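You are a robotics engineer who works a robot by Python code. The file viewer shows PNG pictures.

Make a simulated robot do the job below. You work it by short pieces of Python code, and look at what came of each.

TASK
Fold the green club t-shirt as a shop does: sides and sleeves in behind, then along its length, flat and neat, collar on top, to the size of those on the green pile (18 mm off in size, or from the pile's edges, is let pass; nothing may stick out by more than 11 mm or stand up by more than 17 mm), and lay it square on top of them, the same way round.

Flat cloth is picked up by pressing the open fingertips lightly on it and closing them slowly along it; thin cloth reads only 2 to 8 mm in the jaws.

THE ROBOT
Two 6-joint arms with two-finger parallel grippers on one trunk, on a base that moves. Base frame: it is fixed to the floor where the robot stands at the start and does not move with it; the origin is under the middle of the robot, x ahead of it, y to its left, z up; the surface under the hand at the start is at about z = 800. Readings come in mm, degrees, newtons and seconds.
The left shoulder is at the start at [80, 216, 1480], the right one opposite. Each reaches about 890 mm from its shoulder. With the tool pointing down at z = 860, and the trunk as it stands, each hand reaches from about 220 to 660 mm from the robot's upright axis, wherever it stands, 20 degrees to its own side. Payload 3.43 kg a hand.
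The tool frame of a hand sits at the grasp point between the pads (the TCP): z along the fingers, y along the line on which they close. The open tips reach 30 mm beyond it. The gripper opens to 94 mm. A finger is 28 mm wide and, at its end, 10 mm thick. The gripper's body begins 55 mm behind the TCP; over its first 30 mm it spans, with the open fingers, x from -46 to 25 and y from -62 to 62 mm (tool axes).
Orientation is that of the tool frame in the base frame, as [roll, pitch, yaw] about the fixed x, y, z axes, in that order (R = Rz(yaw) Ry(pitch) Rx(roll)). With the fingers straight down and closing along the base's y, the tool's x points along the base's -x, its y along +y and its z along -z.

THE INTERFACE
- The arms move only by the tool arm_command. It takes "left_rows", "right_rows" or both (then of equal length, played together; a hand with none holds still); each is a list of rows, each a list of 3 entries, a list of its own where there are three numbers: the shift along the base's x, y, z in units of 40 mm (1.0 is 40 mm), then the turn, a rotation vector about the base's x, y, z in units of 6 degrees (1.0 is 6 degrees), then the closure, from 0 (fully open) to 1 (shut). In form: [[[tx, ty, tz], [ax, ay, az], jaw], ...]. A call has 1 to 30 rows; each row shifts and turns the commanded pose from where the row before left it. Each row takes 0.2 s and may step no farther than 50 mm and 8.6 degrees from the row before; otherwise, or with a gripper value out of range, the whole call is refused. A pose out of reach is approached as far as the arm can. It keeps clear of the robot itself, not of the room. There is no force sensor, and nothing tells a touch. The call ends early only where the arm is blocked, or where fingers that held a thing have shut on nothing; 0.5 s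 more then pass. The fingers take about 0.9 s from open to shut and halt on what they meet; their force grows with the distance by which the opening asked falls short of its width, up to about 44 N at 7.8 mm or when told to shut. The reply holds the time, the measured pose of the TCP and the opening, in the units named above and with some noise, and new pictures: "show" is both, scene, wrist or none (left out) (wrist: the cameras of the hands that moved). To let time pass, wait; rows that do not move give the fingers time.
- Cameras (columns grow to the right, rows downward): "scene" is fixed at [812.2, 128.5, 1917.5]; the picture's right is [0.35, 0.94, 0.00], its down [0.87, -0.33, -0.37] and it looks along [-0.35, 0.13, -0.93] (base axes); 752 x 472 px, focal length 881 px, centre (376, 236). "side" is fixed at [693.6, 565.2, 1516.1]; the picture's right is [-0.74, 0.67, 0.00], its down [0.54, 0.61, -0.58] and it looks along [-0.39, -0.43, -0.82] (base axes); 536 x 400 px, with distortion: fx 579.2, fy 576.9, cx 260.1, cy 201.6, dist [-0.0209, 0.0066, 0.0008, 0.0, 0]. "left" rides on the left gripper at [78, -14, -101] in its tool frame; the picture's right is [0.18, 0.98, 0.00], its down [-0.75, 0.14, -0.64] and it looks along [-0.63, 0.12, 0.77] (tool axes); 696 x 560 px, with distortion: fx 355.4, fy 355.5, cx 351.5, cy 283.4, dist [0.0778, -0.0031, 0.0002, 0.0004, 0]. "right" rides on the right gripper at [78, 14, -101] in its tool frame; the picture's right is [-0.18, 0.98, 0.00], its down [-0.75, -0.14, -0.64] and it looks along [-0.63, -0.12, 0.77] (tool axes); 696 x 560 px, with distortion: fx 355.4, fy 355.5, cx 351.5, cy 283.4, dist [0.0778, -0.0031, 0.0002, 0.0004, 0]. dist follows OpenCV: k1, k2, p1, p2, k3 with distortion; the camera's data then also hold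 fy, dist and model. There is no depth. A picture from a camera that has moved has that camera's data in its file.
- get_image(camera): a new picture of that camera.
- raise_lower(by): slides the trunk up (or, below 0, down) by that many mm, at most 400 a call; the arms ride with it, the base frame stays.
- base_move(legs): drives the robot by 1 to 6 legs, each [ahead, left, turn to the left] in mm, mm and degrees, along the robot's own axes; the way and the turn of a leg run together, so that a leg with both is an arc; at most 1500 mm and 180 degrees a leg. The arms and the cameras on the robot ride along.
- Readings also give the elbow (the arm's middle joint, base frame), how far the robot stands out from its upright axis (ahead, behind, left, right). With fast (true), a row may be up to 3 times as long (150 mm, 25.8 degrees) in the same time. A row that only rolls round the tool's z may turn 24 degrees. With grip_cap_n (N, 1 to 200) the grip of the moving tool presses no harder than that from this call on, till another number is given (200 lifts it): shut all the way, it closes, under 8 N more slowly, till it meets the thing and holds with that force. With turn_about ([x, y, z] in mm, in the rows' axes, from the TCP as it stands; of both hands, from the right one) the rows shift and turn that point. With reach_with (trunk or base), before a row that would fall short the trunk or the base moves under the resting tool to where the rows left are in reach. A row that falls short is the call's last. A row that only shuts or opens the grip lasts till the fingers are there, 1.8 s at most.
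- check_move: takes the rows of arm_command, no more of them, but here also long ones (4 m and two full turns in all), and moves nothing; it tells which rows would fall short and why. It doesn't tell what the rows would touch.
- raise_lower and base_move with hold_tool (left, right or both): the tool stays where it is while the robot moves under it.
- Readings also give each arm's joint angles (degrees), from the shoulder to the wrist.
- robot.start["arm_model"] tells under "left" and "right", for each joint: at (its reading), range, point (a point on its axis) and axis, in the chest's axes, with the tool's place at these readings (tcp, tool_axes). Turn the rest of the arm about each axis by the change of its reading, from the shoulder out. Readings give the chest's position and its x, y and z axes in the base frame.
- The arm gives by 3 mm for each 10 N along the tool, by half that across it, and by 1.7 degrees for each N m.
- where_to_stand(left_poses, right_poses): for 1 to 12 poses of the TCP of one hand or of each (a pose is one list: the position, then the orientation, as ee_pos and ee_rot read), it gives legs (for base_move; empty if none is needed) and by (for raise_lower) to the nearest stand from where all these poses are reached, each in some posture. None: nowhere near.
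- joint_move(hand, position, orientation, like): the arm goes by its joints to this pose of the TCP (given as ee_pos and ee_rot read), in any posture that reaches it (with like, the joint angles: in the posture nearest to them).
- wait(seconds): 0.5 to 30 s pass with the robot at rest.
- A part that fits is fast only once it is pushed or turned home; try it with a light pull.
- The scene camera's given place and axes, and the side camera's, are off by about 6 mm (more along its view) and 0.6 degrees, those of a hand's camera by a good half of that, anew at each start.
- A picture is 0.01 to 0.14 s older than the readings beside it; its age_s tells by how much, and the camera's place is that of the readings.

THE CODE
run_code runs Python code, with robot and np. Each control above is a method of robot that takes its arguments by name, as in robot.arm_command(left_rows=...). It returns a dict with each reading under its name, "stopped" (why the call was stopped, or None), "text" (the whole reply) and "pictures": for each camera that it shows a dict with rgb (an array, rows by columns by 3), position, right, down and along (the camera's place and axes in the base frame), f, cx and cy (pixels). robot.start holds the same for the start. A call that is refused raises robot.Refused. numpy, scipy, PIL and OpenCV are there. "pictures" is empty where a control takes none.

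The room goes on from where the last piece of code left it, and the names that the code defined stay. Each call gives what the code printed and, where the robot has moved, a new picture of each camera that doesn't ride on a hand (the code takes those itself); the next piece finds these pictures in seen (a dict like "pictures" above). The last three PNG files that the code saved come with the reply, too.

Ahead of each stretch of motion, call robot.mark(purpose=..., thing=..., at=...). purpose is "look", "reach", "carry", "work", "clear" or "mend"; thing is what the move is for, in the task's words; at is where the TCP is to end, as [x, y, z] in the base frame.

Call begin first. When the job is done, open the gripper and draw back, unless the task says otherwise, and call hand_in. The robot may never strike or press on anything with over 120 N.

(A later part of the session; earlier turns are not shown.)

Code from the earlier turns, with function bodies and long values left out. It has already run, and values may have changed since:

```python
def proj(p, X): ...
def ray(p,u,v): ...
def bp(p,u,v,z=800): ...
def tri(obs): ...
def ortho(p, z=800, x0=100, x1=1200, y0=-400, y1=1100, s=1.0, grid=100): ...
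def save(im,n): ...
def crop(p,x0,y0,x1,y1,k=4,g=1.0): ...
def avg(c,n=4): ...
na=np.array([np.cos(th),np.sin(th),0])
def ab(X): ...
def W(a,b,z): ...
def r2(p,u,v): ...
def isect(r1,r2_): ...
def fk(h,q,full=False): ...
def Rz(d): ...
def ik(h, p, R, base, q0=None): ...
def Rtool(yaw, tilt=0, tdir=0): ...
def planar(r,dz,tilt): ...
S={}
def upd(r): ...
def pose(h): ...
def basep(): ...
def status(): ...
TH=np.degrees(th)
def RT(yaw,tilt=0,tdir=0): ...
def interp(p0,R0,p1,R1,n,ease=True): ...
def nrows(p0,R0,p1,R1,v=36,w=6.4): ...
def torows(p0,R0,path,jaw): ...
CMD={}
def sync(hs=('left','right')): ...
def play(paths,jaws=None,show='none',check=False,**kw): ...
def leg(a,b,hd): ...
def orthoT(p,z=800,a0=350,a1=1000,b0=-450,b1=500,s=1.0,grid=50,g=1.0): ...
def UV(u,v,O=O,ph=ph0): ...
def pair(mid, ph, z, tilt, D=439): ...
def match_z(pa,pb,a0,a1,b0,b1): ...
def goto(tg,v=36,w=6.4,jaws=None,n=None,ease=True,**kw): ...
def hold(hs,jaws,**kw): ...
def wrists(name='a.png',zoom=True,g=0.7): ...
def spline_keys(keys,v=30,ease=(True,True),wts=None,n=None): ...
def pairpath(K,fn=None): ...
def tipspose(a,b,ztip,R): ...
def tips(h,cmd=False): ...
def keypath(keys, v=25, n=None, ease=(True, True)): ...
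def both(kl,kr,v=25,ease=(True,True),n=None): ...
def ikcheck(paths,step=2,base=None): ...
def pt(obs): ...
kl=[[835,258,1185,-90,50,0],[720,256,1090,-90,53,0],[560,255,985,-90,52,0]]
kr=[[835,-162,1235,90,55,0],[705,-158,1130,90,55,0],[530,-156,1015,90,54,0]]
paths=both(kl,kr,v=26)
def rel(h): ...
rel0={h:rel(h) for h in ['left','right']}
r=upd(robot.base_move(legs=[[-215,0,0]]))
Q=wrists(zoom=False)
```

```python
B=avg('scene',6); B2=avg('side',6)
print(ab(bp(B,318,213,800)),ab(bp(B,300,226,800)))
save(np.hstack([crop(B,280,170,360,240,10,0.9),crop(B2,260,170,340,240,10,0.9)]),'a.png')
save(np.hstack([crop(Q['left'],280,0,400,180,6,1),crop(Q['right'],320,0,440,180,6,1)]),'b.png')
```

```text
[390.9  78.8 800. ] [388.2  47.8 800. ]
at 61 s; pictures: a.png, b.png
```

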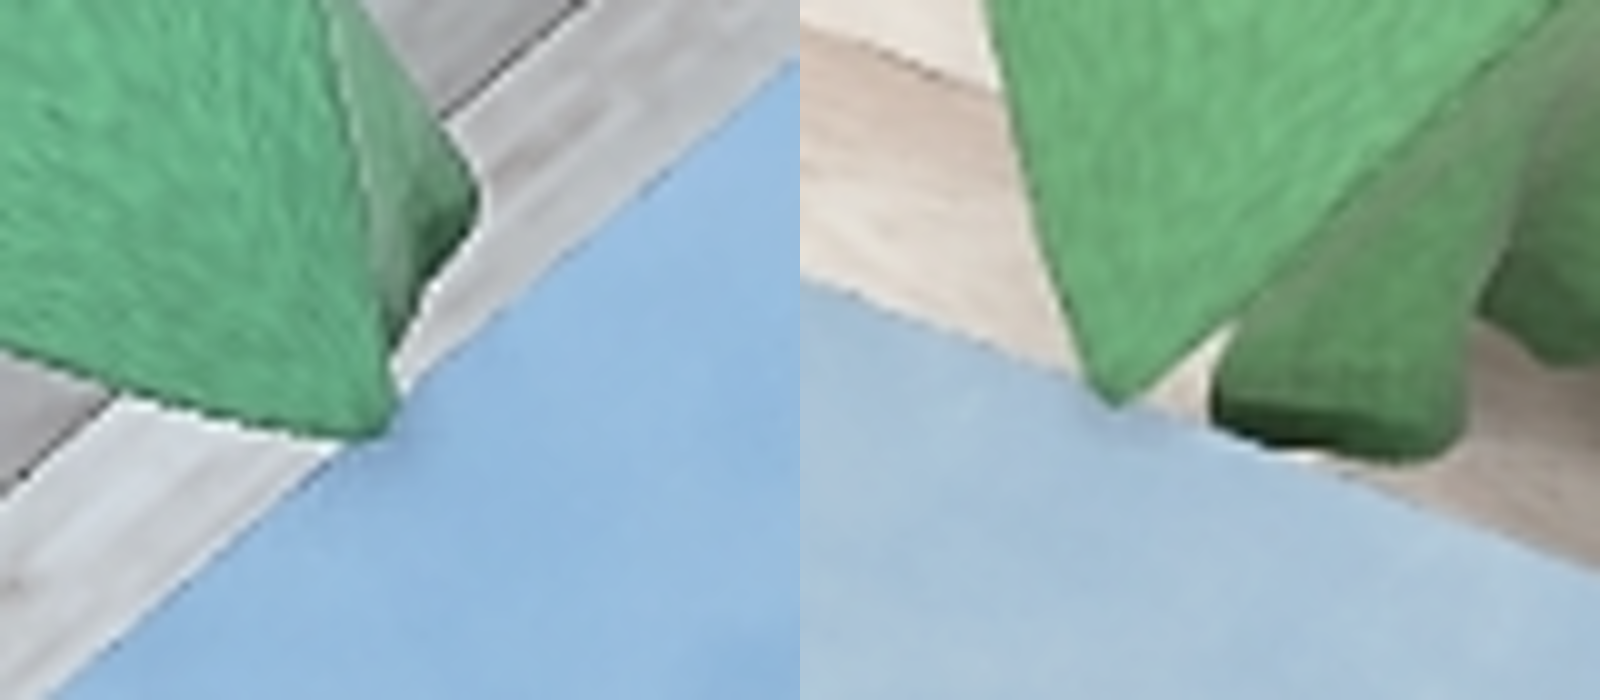

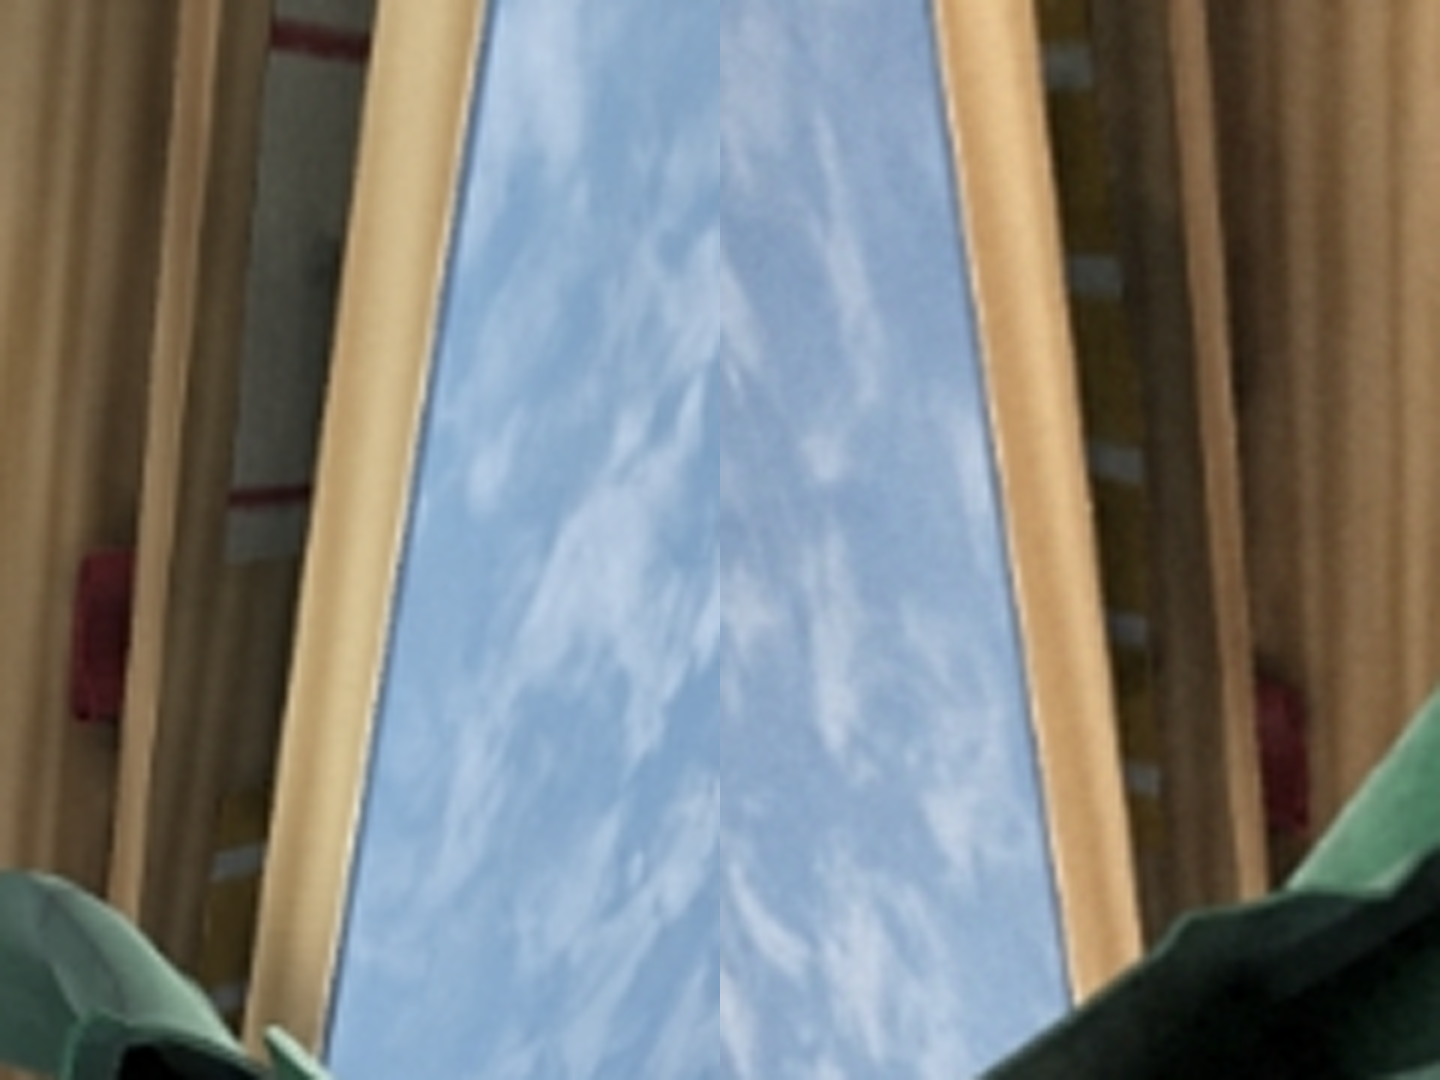

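```python
r=upd(robot.base_move(legs=[[-25,0,0]])); status()
print({h:rel(h)-rel0[h] for h in rel0})
Q=wrists(zoom=False)
```

```text
left ab [  30.7  249.9 1038.7] z-axis(ab) [0.81, -0.0, -0.59] open 3.4 q [-1.2, -2.6, 0.0, 137.0, -0.8, -80.1, -88.7]
right ab [   9.6 -145.9 1071.8] z-axis(ab) [0.81, 0.03, -0.59] open 2.7 q [-4.9, -1.1, 0.0, 143.2, -1.8, -87.6, -87.0]
base ab [-497.8   39.8 1330.1] hd 23.0 t 62.0 stopped None
{'left': array([ 24.2,  -7.8, -19.3]), 'right': array([ 21.5,  11.9, -17.3])}
at 64 s; pictures: scene, side, a.png
```

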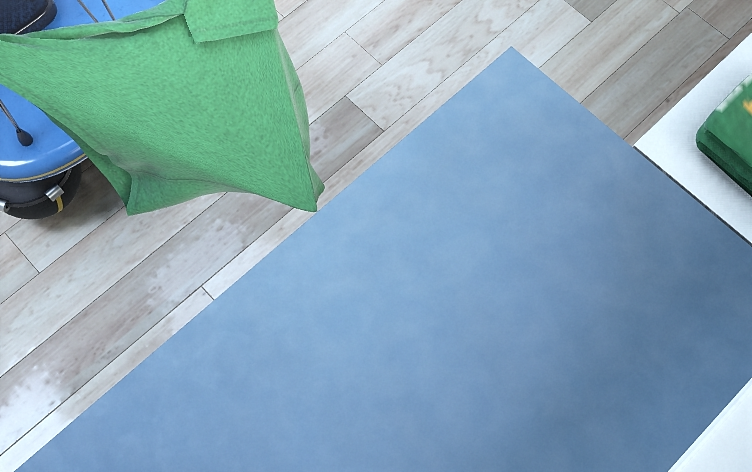

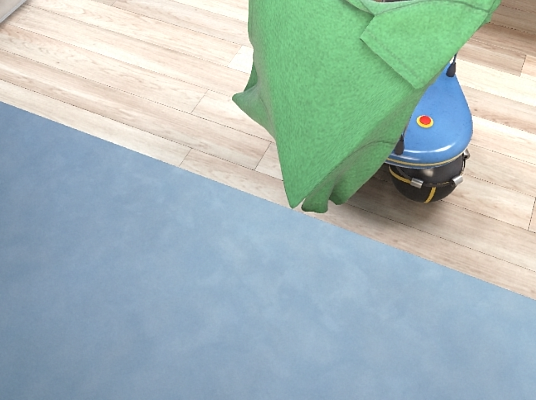

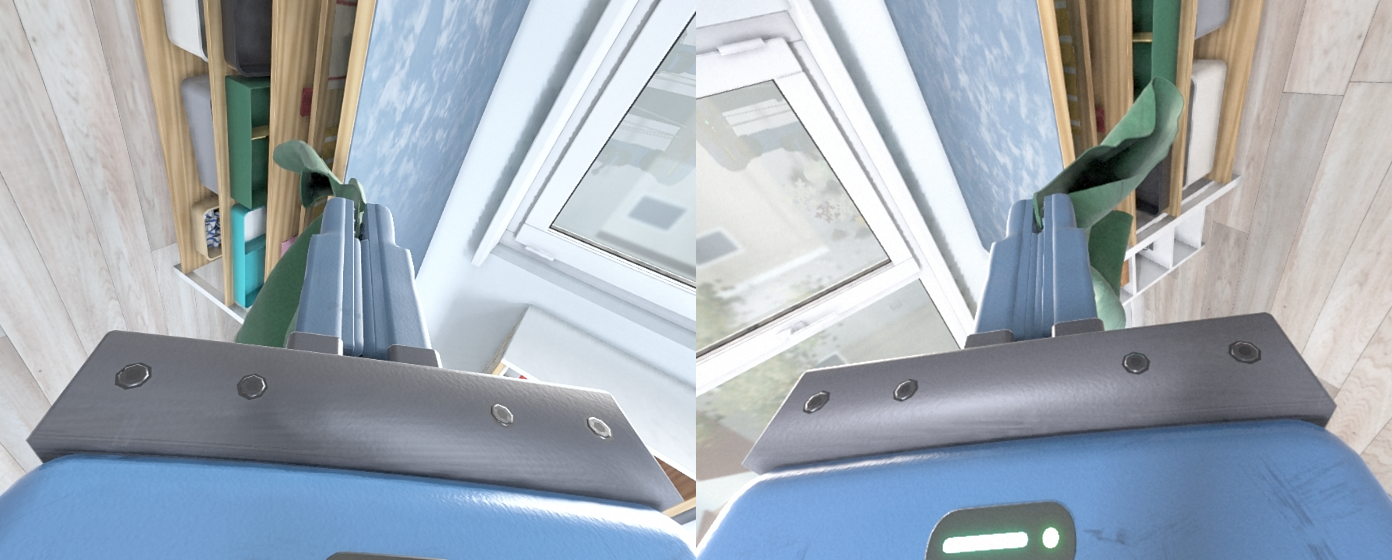

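```python
r=upd(robot.raise_lower(by=-240)); status()
print({h:rel(h)-rel0[h] for h in rel0})
Q=wrists(zoom=False)
B=avg('scene',4); B2=avg('side',4)
save(np.hstack([crop(B,280,170,360,240,10,0.9),crop(B2,260,170,340,240,10,0.9)]),'b.png')
```

```text
left ab [ 24.3 249.3 803.7] z-axis(ab) [0.82, -0.01, -0.58] open 3.4 q [-1.2, -2.6, 0.0, 137.0, -0.8, -79.7, -88.7]
right ab [   3.  -145.8  836.3] z-axis(ab) [0.82, 0.04, -0.58] open 2.7 q [-4.9, -1.2, 0.0, 143.1, -1.8, -87.1, -87.0]
base ab [-497.6   39.9 1090.7] hd 23.0 t 67.6 stopped None
{'left': array([ 17.5,  -8.4, -14.9]), 'right': array([ 14.6,  12. , -13.4])}
at 68 s; pictures: scene, side, a.png, b.png
```

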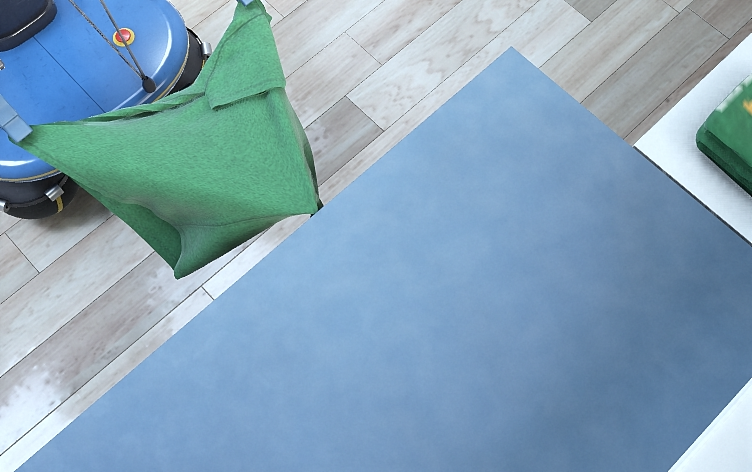

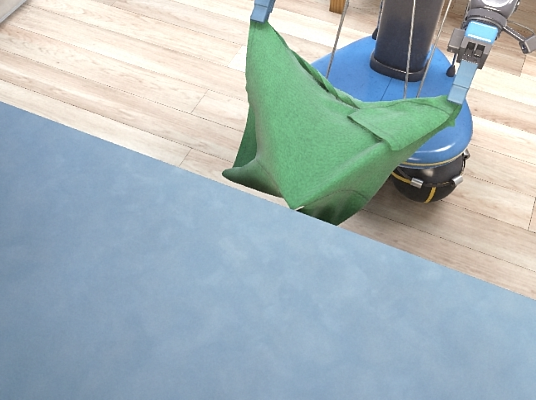

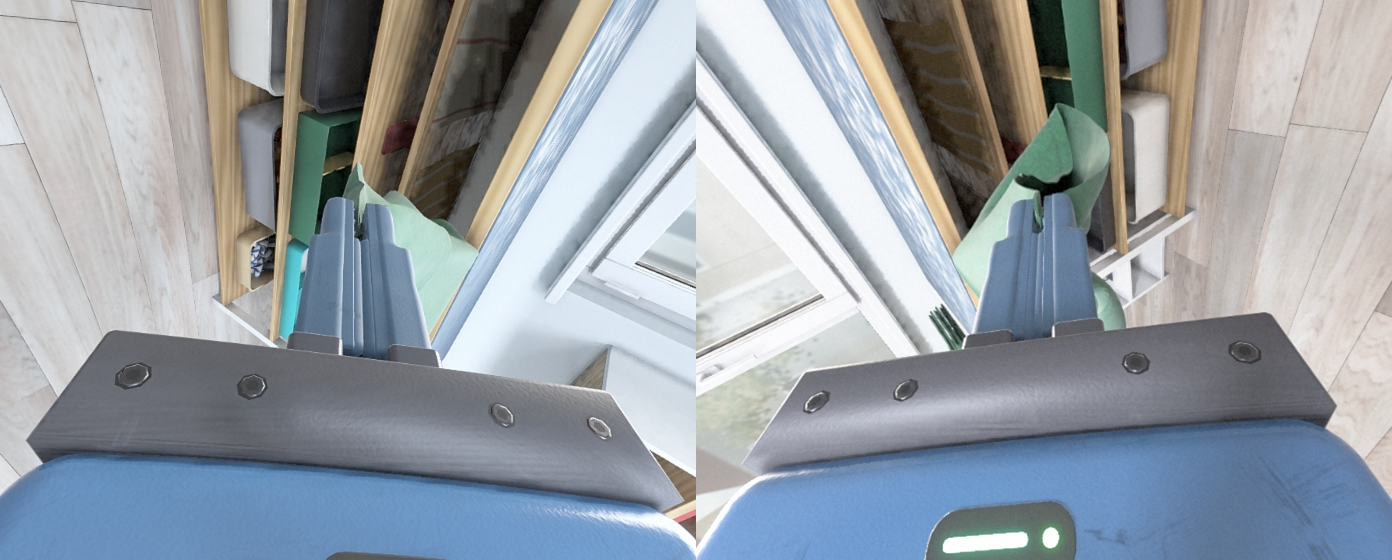

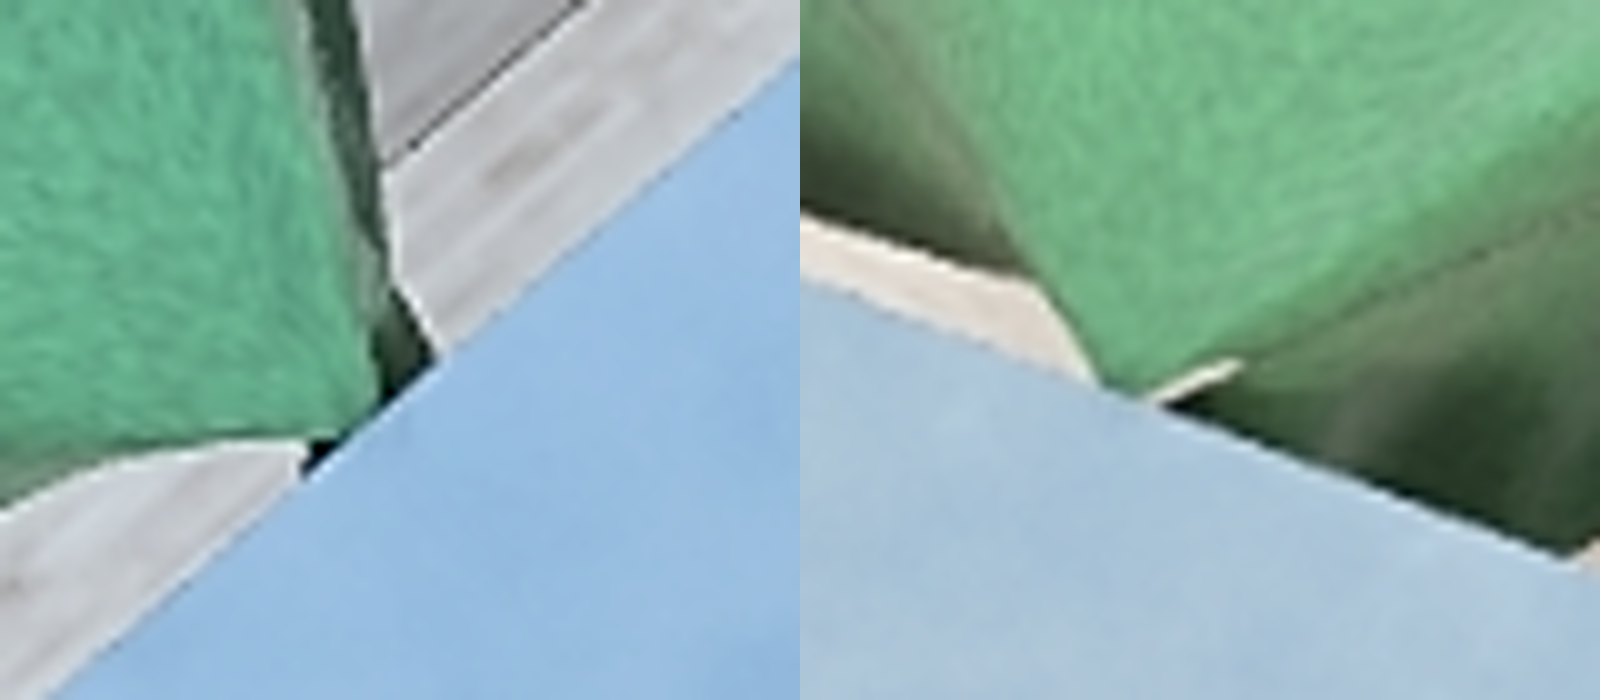

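```python
Q={c:avg(c,6) for c in ['left','right']}
save(np.hstack([crop(Q['left'],420,200,520,300,8,1.2),crop(Q['right'],215,215,315,315,8,1.2)]),'a.png')
for c in Q:
    print(c,[proj(Q[c],W(388,79,z))[0] for z in (800,790,780,760)])
```

```text
left [array([476.8, 254.1]), array([470. , 250.7]), array([463.3, 247.4]), array([450.2, 241. ])]
right [array([254. , 259.1]), array([259.9, 256. ]), array([265.6, 252.9]), array([276.9, 246.9])]
at 68 s; pictures: a.png
```

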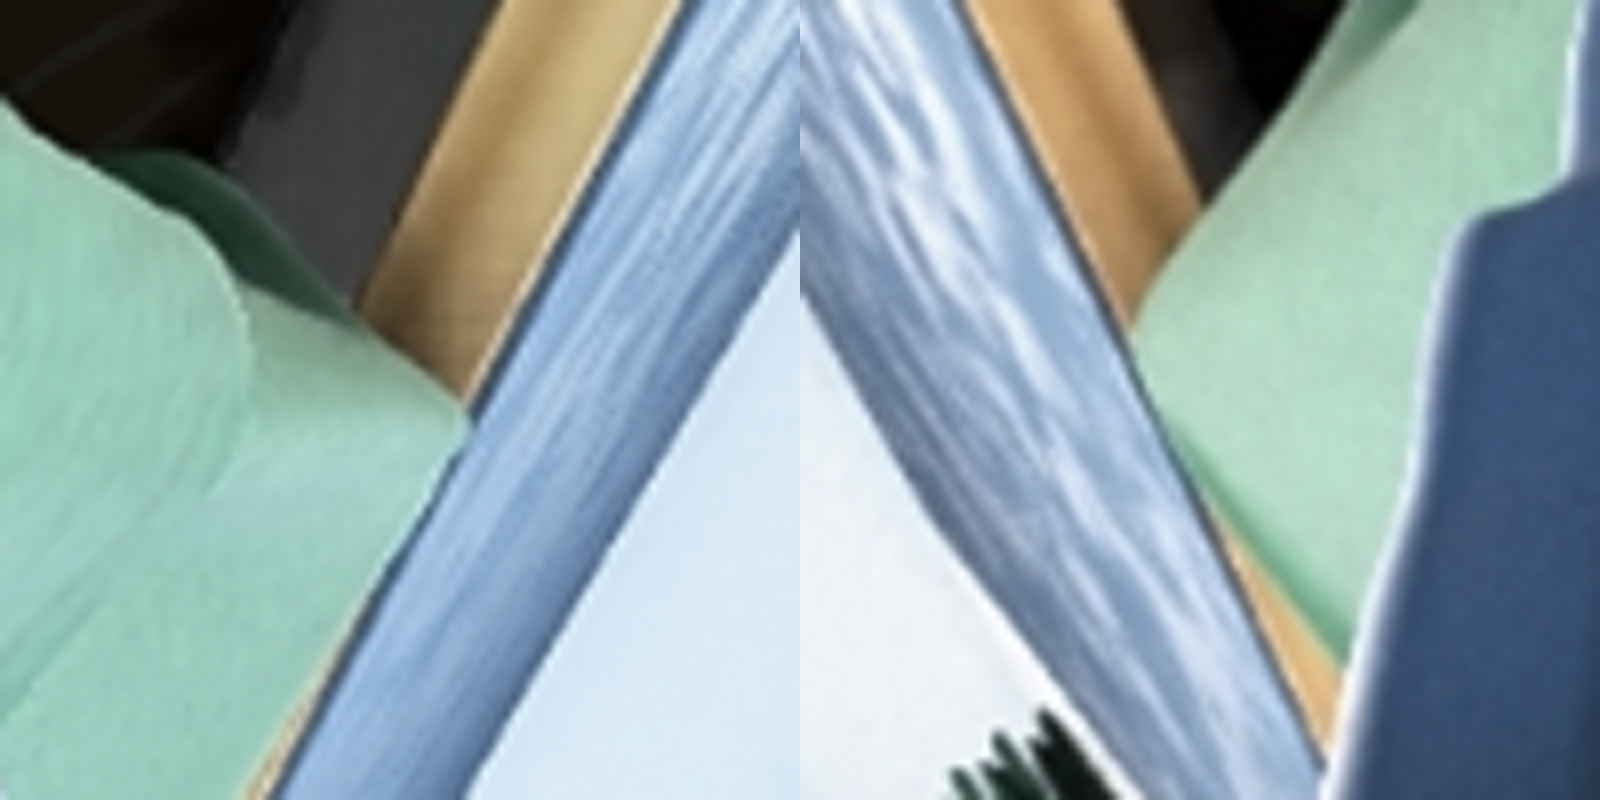

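```python
def qprint(q0):
    for h in q0: print(h,'dq',np.array(S[h+'_joint angles'])-q0[h],'L',round(np.linalg.norm(tips(h)-[389,79,801]),1))
def qnow(): return {h:np.array(S[h+'_joint angles']) for h in ['left','right']}
q0=qnow()
r=upd(robot.base_move(legs=[[-60,0,0]])); status(); qprint(q0)
Q=wrists(zoom=True,g=1)
B=avg('scene',4); B2=avg('side',4)
save(np.hstack([crop(B,280,170,360,240,10,0.9),crop(B2,260,170,340,240,10,0.9)]),'b.png')
```

```text
left ab [-29.8 247.2 802.1] z-axis(ab) [0.82, -0.01, -0.57] open 3.6 q [-1.4, -2.4, 0.0, 136.3, -0.7, -78.2, -88.3]
right ab [ -53.3 -143.9  833.5] z-axis(ab) [0.82, 0.04, -0.57] open 2.7 q [-5.0, -1.1, 0.0, 142.6, -1.5, -86.3, -86.9]
base ab [-559.6   44.1 1090.7] hd 22.7 t 69.4 stopped None
left dq [-0.2  0.2  0.  -0.7  0.1  1.5  0.4] L 428.7
right dq [-0.1  0.1  0.  -0.5  0.3  0.8  0.1] L 473.2
at 71 s; pictures: scene, side, a.png, b.png
```

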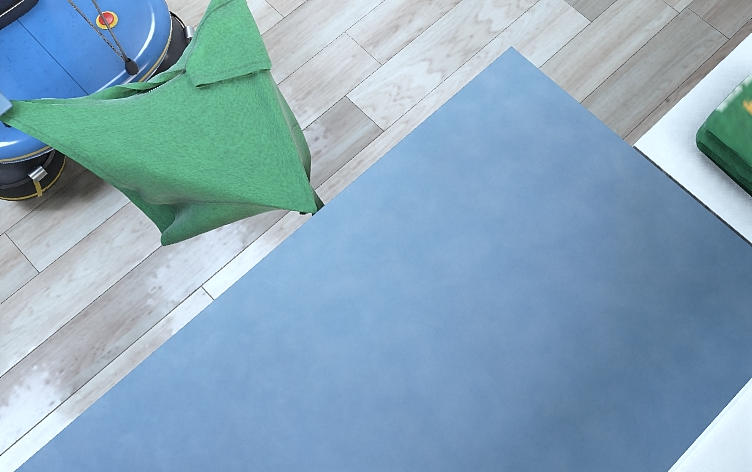

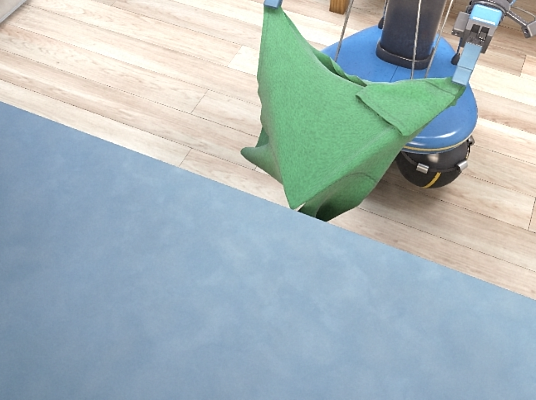

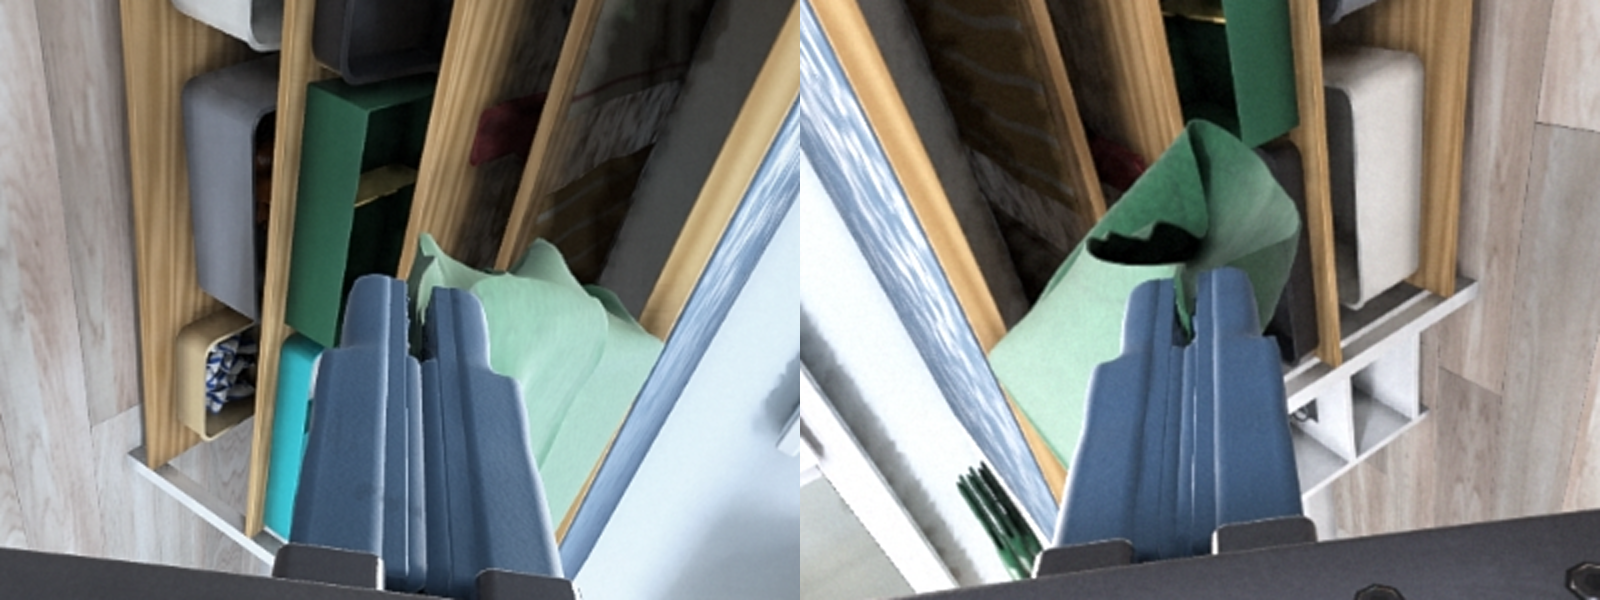

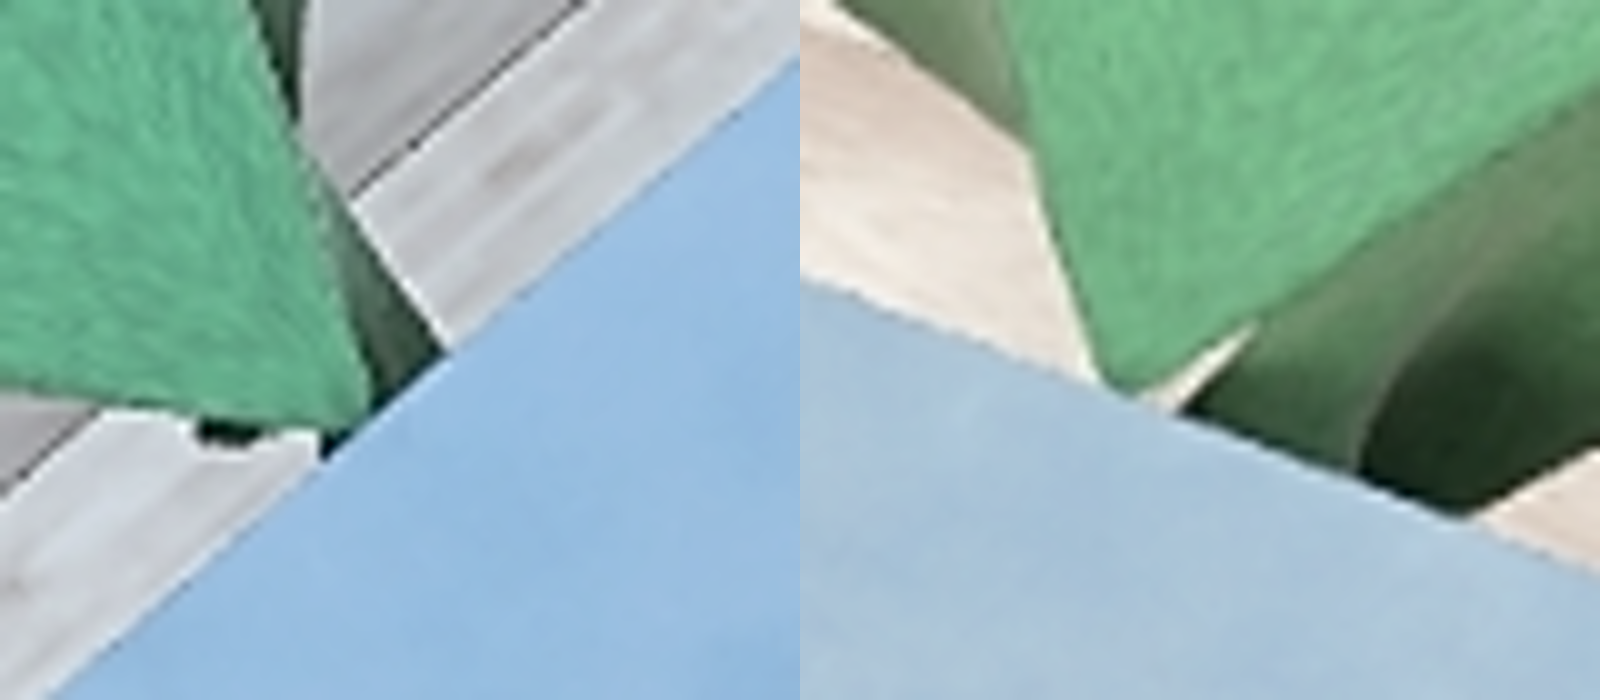

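```python
sync(); print(tips('left'),tips('right'),S['stands out'])
def shift(h,d): return (CMD[h][0]+W(*d),CMD[h][1])
tg={'left':shift('left',[-32,4,-12]),'right':shift('right',[-42,-6,-28])}
paths={h:interp(*CMD[h],*tg[h],5) for h in tg}; ikcheck(paths,1)
rr=play(paths,check=True)
if 'every row' in rr['text']:
    q0=qnow(); r=play(paths); status(); qprint(q0)
    Q=wrists(zoom=True,g=1)
```

```text
[ -5.1 246.8 785.1] [ -28.7 -142.7  816.3] [560.0, 400.0, 380.0, 370.0]
left maxerr 0.0 qmin [ -1.6  -8.4   0.  136.   -0.8 -77.6 -88.6] qmax [ -1.   -2.9   0.  139.2  -0.3 -75.4 -88.2]
right maxerr 0.0 qmin [ -4.4 -11.3   0.  142.4  -1.  -85.2 -87.7] qmax [ -3.8  -2.3   0.  145.6  -0.4 -79.3 -87.3]
every row is in reach
left err [-2.8  0.3  1.6]
right err [-3.8  0.1  2.5]
left ab [-64.6 251.5 791.7] z-axis(ab) [0.82, -0.01, -0.57] open 3.4 q [-0.7, -8.7, 0.0, 139.9, -0.1, -75.6, -89.0]
right ab [ -99.1 -149.8  808. ] z-axis(ab) [0.82, 0.04, -0.57] open 2.7 q [-4.3, -11.8, 0.0, 146.5, -0.9, -79.7, -87.2]
base ab [-559.8   44.  1090.7] hd 22.7 t 73.4 stopped None
left dq [ 0.7 -6.3  0.   3.6  0.6  2.6 -0.7] L 462.9
right dq [  0.7 -10.7   0.    3.9   0.6   6.6  -0.3] L 516.5
at 76 s; pictures: scene, side, a.png
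```

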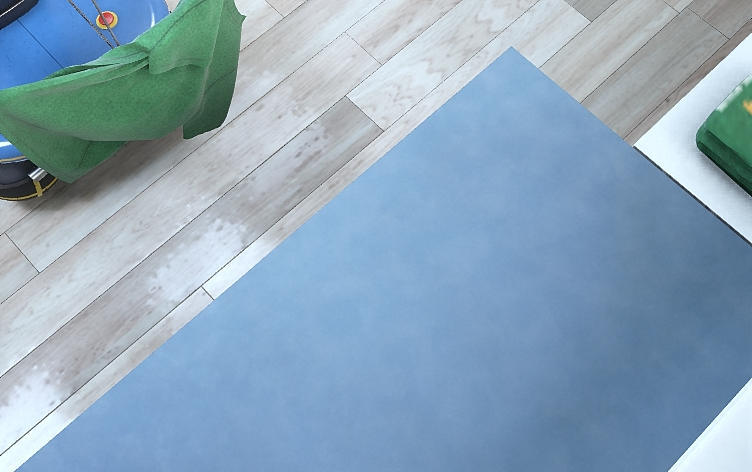

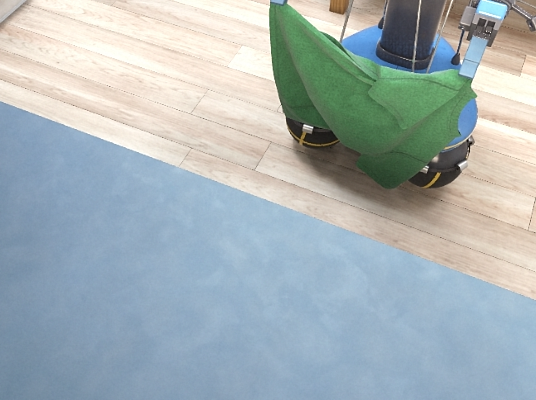

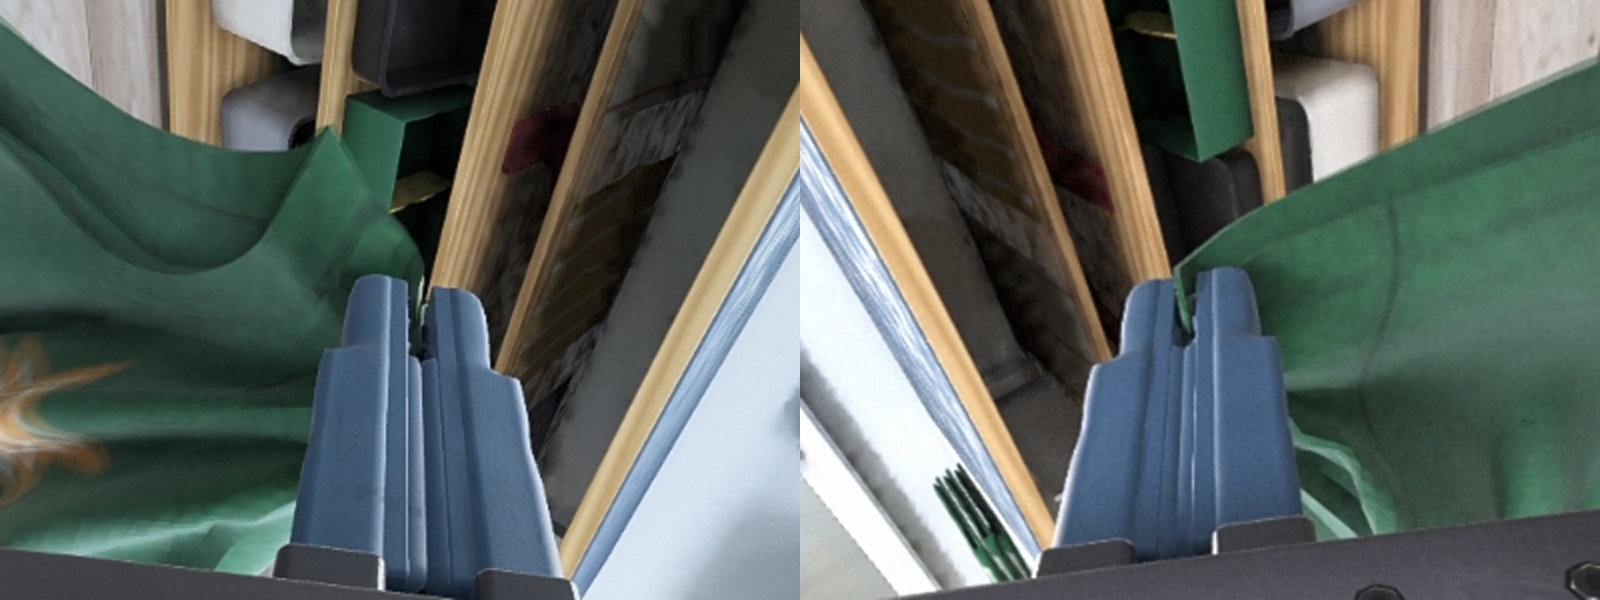

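```python
robot.mark(purpose='mend',thing='green club t-shirt',at=W(815,258,1225).tolist())
r=upd(robot.raise_lower(by=240)); sync(); status()
def key_of(h):
    p,R=CMD[h]; z=ab(R[:,2]); t=np.degrees(np.arccos(-z[2])); td=np.degrees(np.arctan2(z[1],z[0]))
    R0=(RT(0,t,td)@RT(0).T).T@R; x=ab(-R0[:,0]); return [*tips(h,True),np.degrees(np.arctan2(x[1],x[0])),t,td]
kl0,kr0=key_of('left'),key_of('right'); print(np.array(kl0),np.array(kr0))
bb=ab([*basep()[:2],0]); da=bb[0]-120; print(bb)
kl=[kl0,[da+730,bb[1]+214,1105,-90,52,0],[da+830,bb[1]+220,1205,-90,52,0]]
kr=[kr0,[da+720,bb[1]-198,1145,90,54,0],[da+830,bb[1]-208,1272,90,57,0]]
paths=both(kl,kr,v=30); ikcheck(paths,1)
rr=play(paths,check=True)
if 'every row' in rr['text']:
    r=play(paths); status(); print(tips('left'),tips('right'))
    Q=wrists(zoom=False,g=0.8)
```

```text
left ab [ -63.8  251.  1030.4] z-axis(ab) [0.82, -0.01, -0.57] open 3.4 q [-0.8, -8.8, 0.0, 139.6, -0.2, -75.3, -88.9]
right ab [ -98.1 -149.9 1047. ] z-axis(ab) [0.82, 0.04, -0.57] open 2.7 q [-4.3, -11.8, 0.0, 146.3, -0.9, -79.5, -87.2]
base ab [-559.9   44.1 1331.1] hd 22.7 t 79.8 stopped None
[ -39.   250.6 1013.4  -89.8   55.5   -0.8] [ -73.6 -148.6 1029.8   91.    55.     3. ]
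[-559.9   44.1    0. ]
n 13 dist [401.7 403.1 405.4 407.8 410.4 413.1 416.  419.1 422.3 425.8 429.3 431.9 433.2]
left maxerr 0.0 qmin [  -1.    -6.9    0.   111.7   -0.4 -101.   -90.3] qmax [  0.9  41.3   0.  139.2   0.5 -77.2 -88.7]
right maxerr 0.0 qmin [  -4.    -9.3    0.   112.8   -2.7 -104.9  -89.6] qmax [ -1.3  47.4   0.  145.7  -0.8 -81.7 -87.6]
every row is in reach
left err [0.3 0.5 0.9]
right err [-1.4  0.8  1.5]
left ab [ 126.8  264.6 1224.4] z-axis(ab) [0.79, -0.0, -0.61] open 3.4 q [1.2, 41.3, 0.0, 112.0, 0.9, -101.0, -90.2]
right ab [ 123.6 -163.1 1289.8] z-axis(ab) [0.84, -0.0, -0.54] open 2.7 q [-1.7, 47.4, 0.0, 113.4, -1.5, -103.6, -89.5]
base ab [-559.9   44.1 1331.1] hd 22.7 t 84.2 stopped None
[ 150.5  264.5 1206.1] [ 148.8 -163.3 1273.5]
at 85 s; pictures: scene, side, a.png
```

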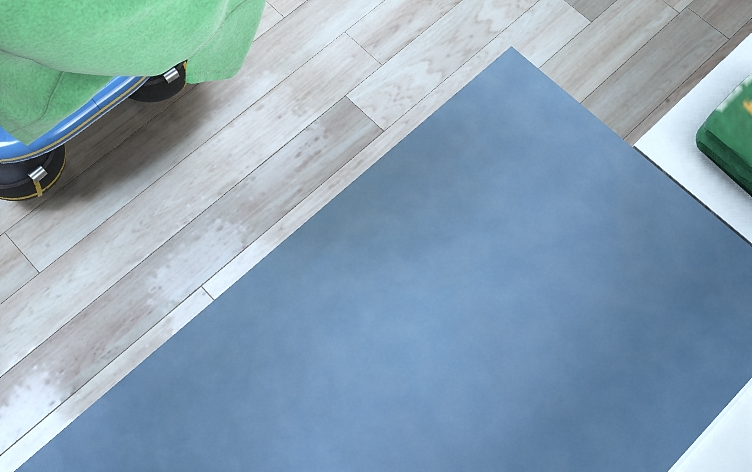

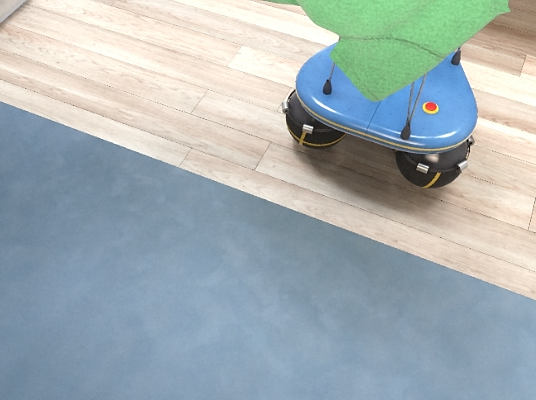

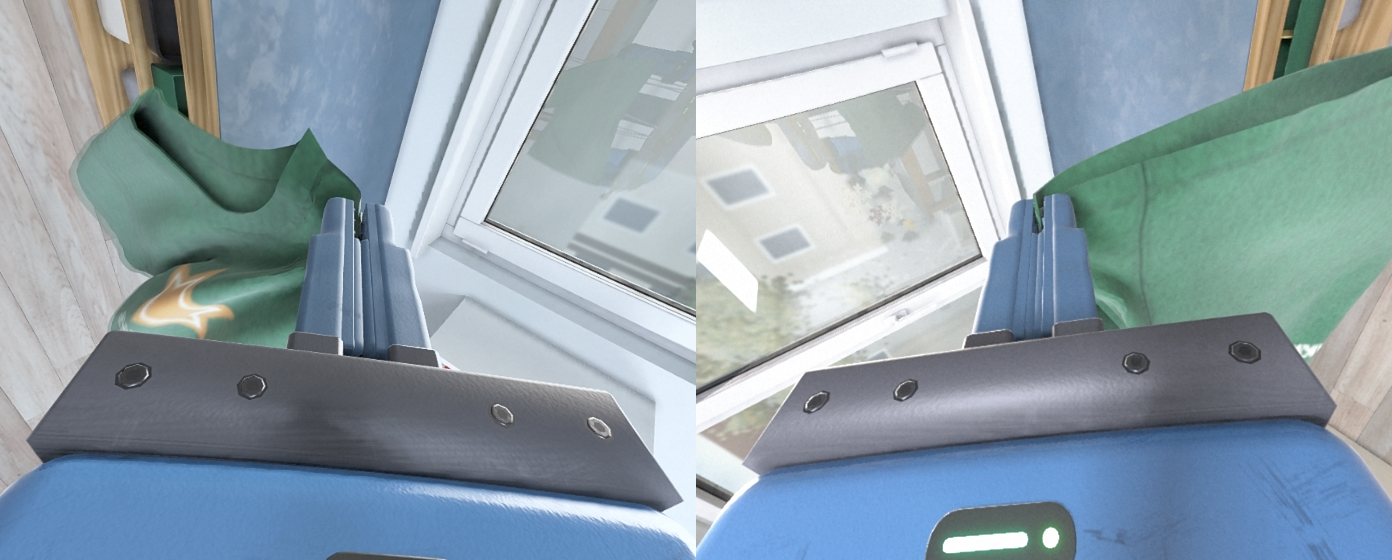

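```python
def bpa(p,u,v,a):
    d=ray(p,u,v); return ab(p['position']+d*(a-p['position']@na)/(d@na))
low=[bpa(seen['side'],378,101,a) for a in (130,150,170)]; print(low)
if low[1][2]>815:
    robot.mark(purpose='carry',thing='green club t-shirt',at=W(806,260,1224).tolist())
    r=upd(robot.base_move(legs=[leg(112,40,TH)])); r=upd(robot.wait(seconds=1)); sync(); status()
    Q=wrists(zoom=False,g=0.8)
```

```text
[array([130. , 129.7, 810.8]), array([150. , 133. , 830.2]), array([170. , 136.3, 849.5])]
left ab [ 800.5  279.3 1224.4] z-axis(ab) [0.79, 0.01, -0.61] open 3.4 q [1.2, 41.3, 0.0, 112.0, 0.9, -101.0, -90.3]
right ab [ 805.3 -148.4 1289.9] z-axis(ab) [0.84, 0.01, -0.54] open 2.7 q [-1.7, 47.5, 0.0, 113.4, -1.5, -103.6, -89.5]
base ab [ 118.5   45.9 1331.1] hd 23.9 t 93.8 stopped None
at 94 s; pictures: scene, side, a.png
```

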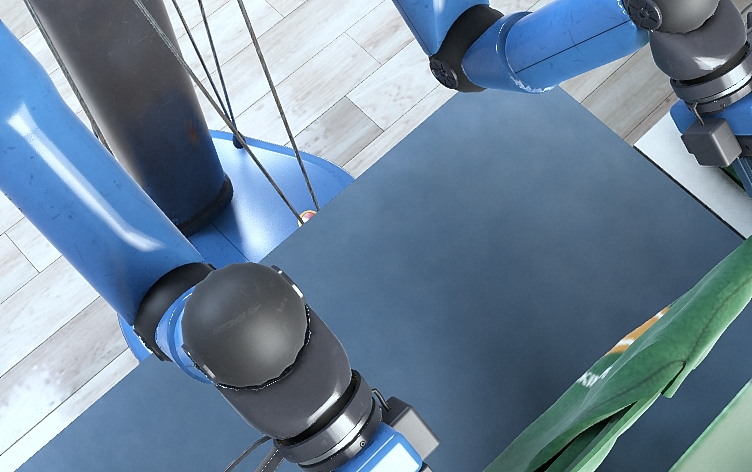

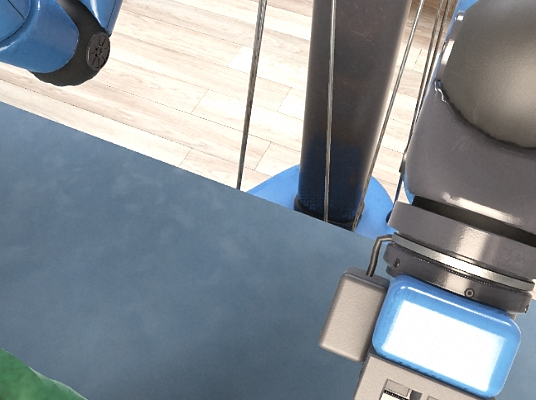

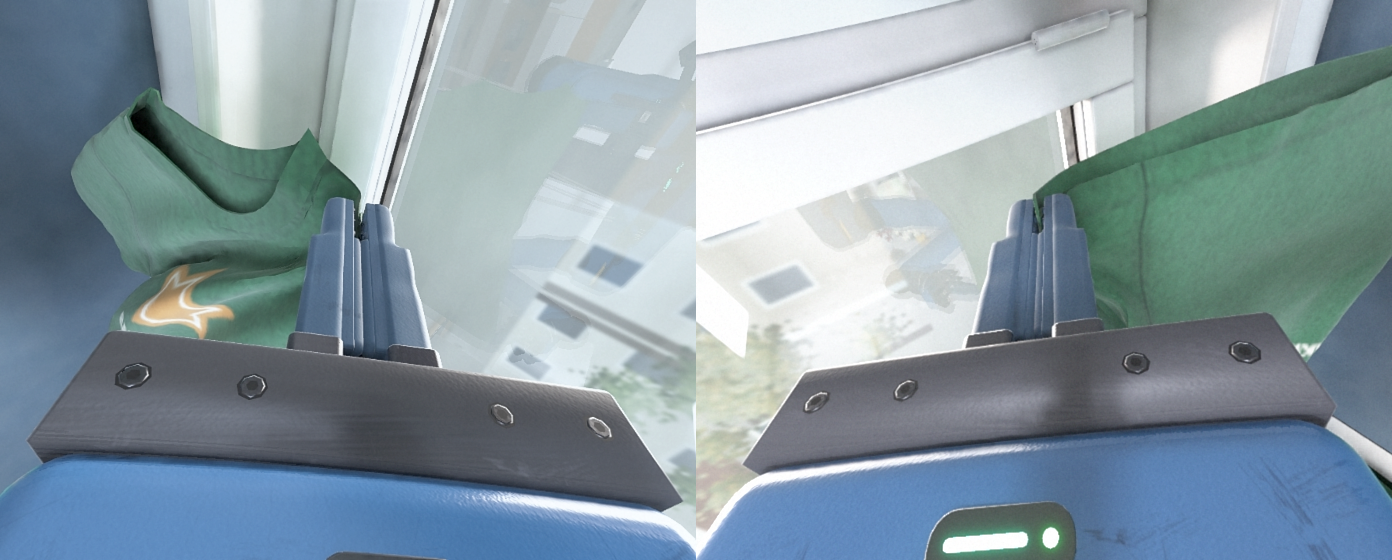

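```python
kl0,kr0=key_of('left'),key_of('right'); print(np.array(kl0),np.array(kr0))
kl=[kl0,[815,300,1160,-87,50,3],[722,297,1061,-82.5,47,7.5],[610,279,958,-80,42,10],[517,263,873,-80,38,10]]
kr=[kr0,[842,-126,1234,93,55,3],[778,-127,1140,97.5,52,7.5],[683,-143,1037,100,46,10],[591,-159,952,100,36,10]]
paths=both(kl,kr,v=22); ikcheck(paths,1)
rr=play(paths,check=True)
if 'every row' in rr['text']:
    robot.mark(purpose='work',thing='green club t-shirt',at=W(425,247,828).tolist())
    r=play(paths); status(); print(tips('left'),tips('right'))
    Q=wrists(zoom=False,g=0.8)
```

```text
[ 824.2  279.6 1206.1  -88.9   52.3    0.9] [ 830.5 -148.1 1273.6   90.9   57.2    0.8]
n 23 dist [433.  432.9 433.1 433.7 434.1 434.5 434.7 434.8 434.9 435.  435.1 435.1 435.2 435.3 435.4 435.5 435.6 435.6 435.7 435.7 435.7 435.7 435.7]
left maxerr 0.0 qmin [  -8.8  -26.9    0.   111.6  -11.4 -100.3  -90.4] qmax [  2.7  40.6   0.  136.6   0.9 -72.4 -72.3]
right maxerr 0.0 qmin [  -3.2   -8.1    0.   110.4   -1.5 -102.8 -100.2] qmax [  4.2  47.    0.  137.8   7.9 -94.4 -89.4]
every row is in reach
left err [-0.4  0.4 -0.1]
right err [-0.  -0.3  0.4]
left ab [498.4 260.2 896.5] z-axis(ab) [0.61, 0.1, -0.79] open 3.4 q [-7.8, -27.4, 0.0, 135.9, -10.7, -71.8, -73.1]
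right ab [ 573.6 -162.3  976.7] z-axis(ab) [0.58, 0.1, -0.81] open 2.7 q [3.9, -7.9, 0.0, 138.0, 7.7, -94.9, -99.8]
base ab [ 118.5   45.9 1331.1] hd 23.9 t 98.9 stopped None
[516.6 263.3 872.9] [ 590.9 -159.2  952.4]
at 100 s; pictures: scene, side, a.png
```

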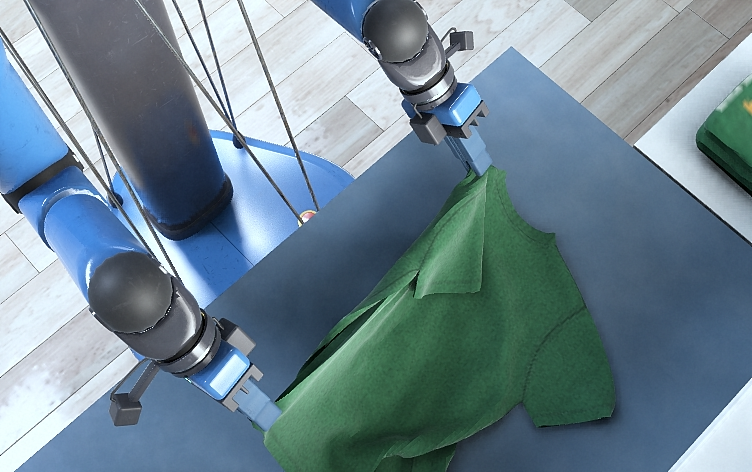

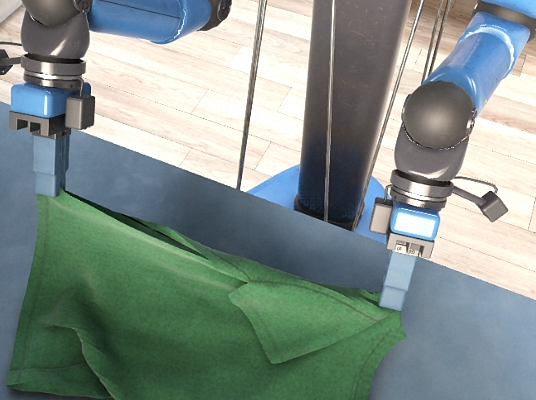

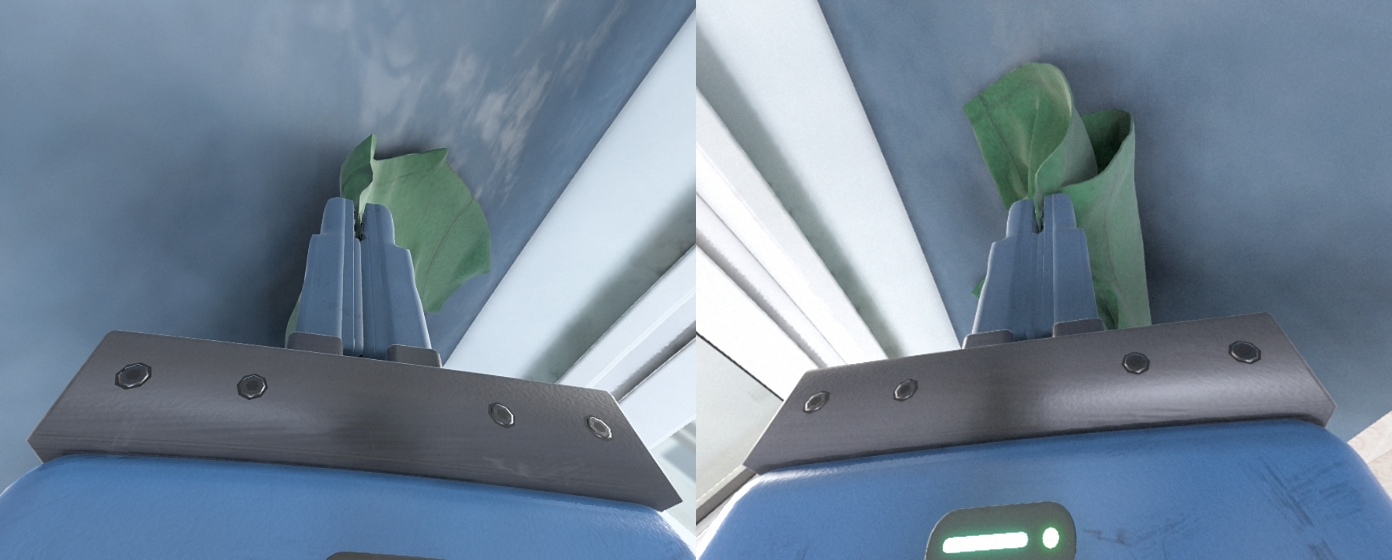

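```python
Q={c:avg(c,6) for c in ['scene','side','left','right']}
save(crop(Q['scene'],240,150,640,472,4,0.65),'a.png'); save(crop(Q['side'],0,170,420,400,4,0.65),'b.png')
save(np.hstack([crop(Q['left'],250,100,520,350,3,0.7),crop(Q['right'],230,40,500,290,3,0.7)]),'c.png')
```

```text
at 100 s; pictures: a.png, b.png, c.png
```

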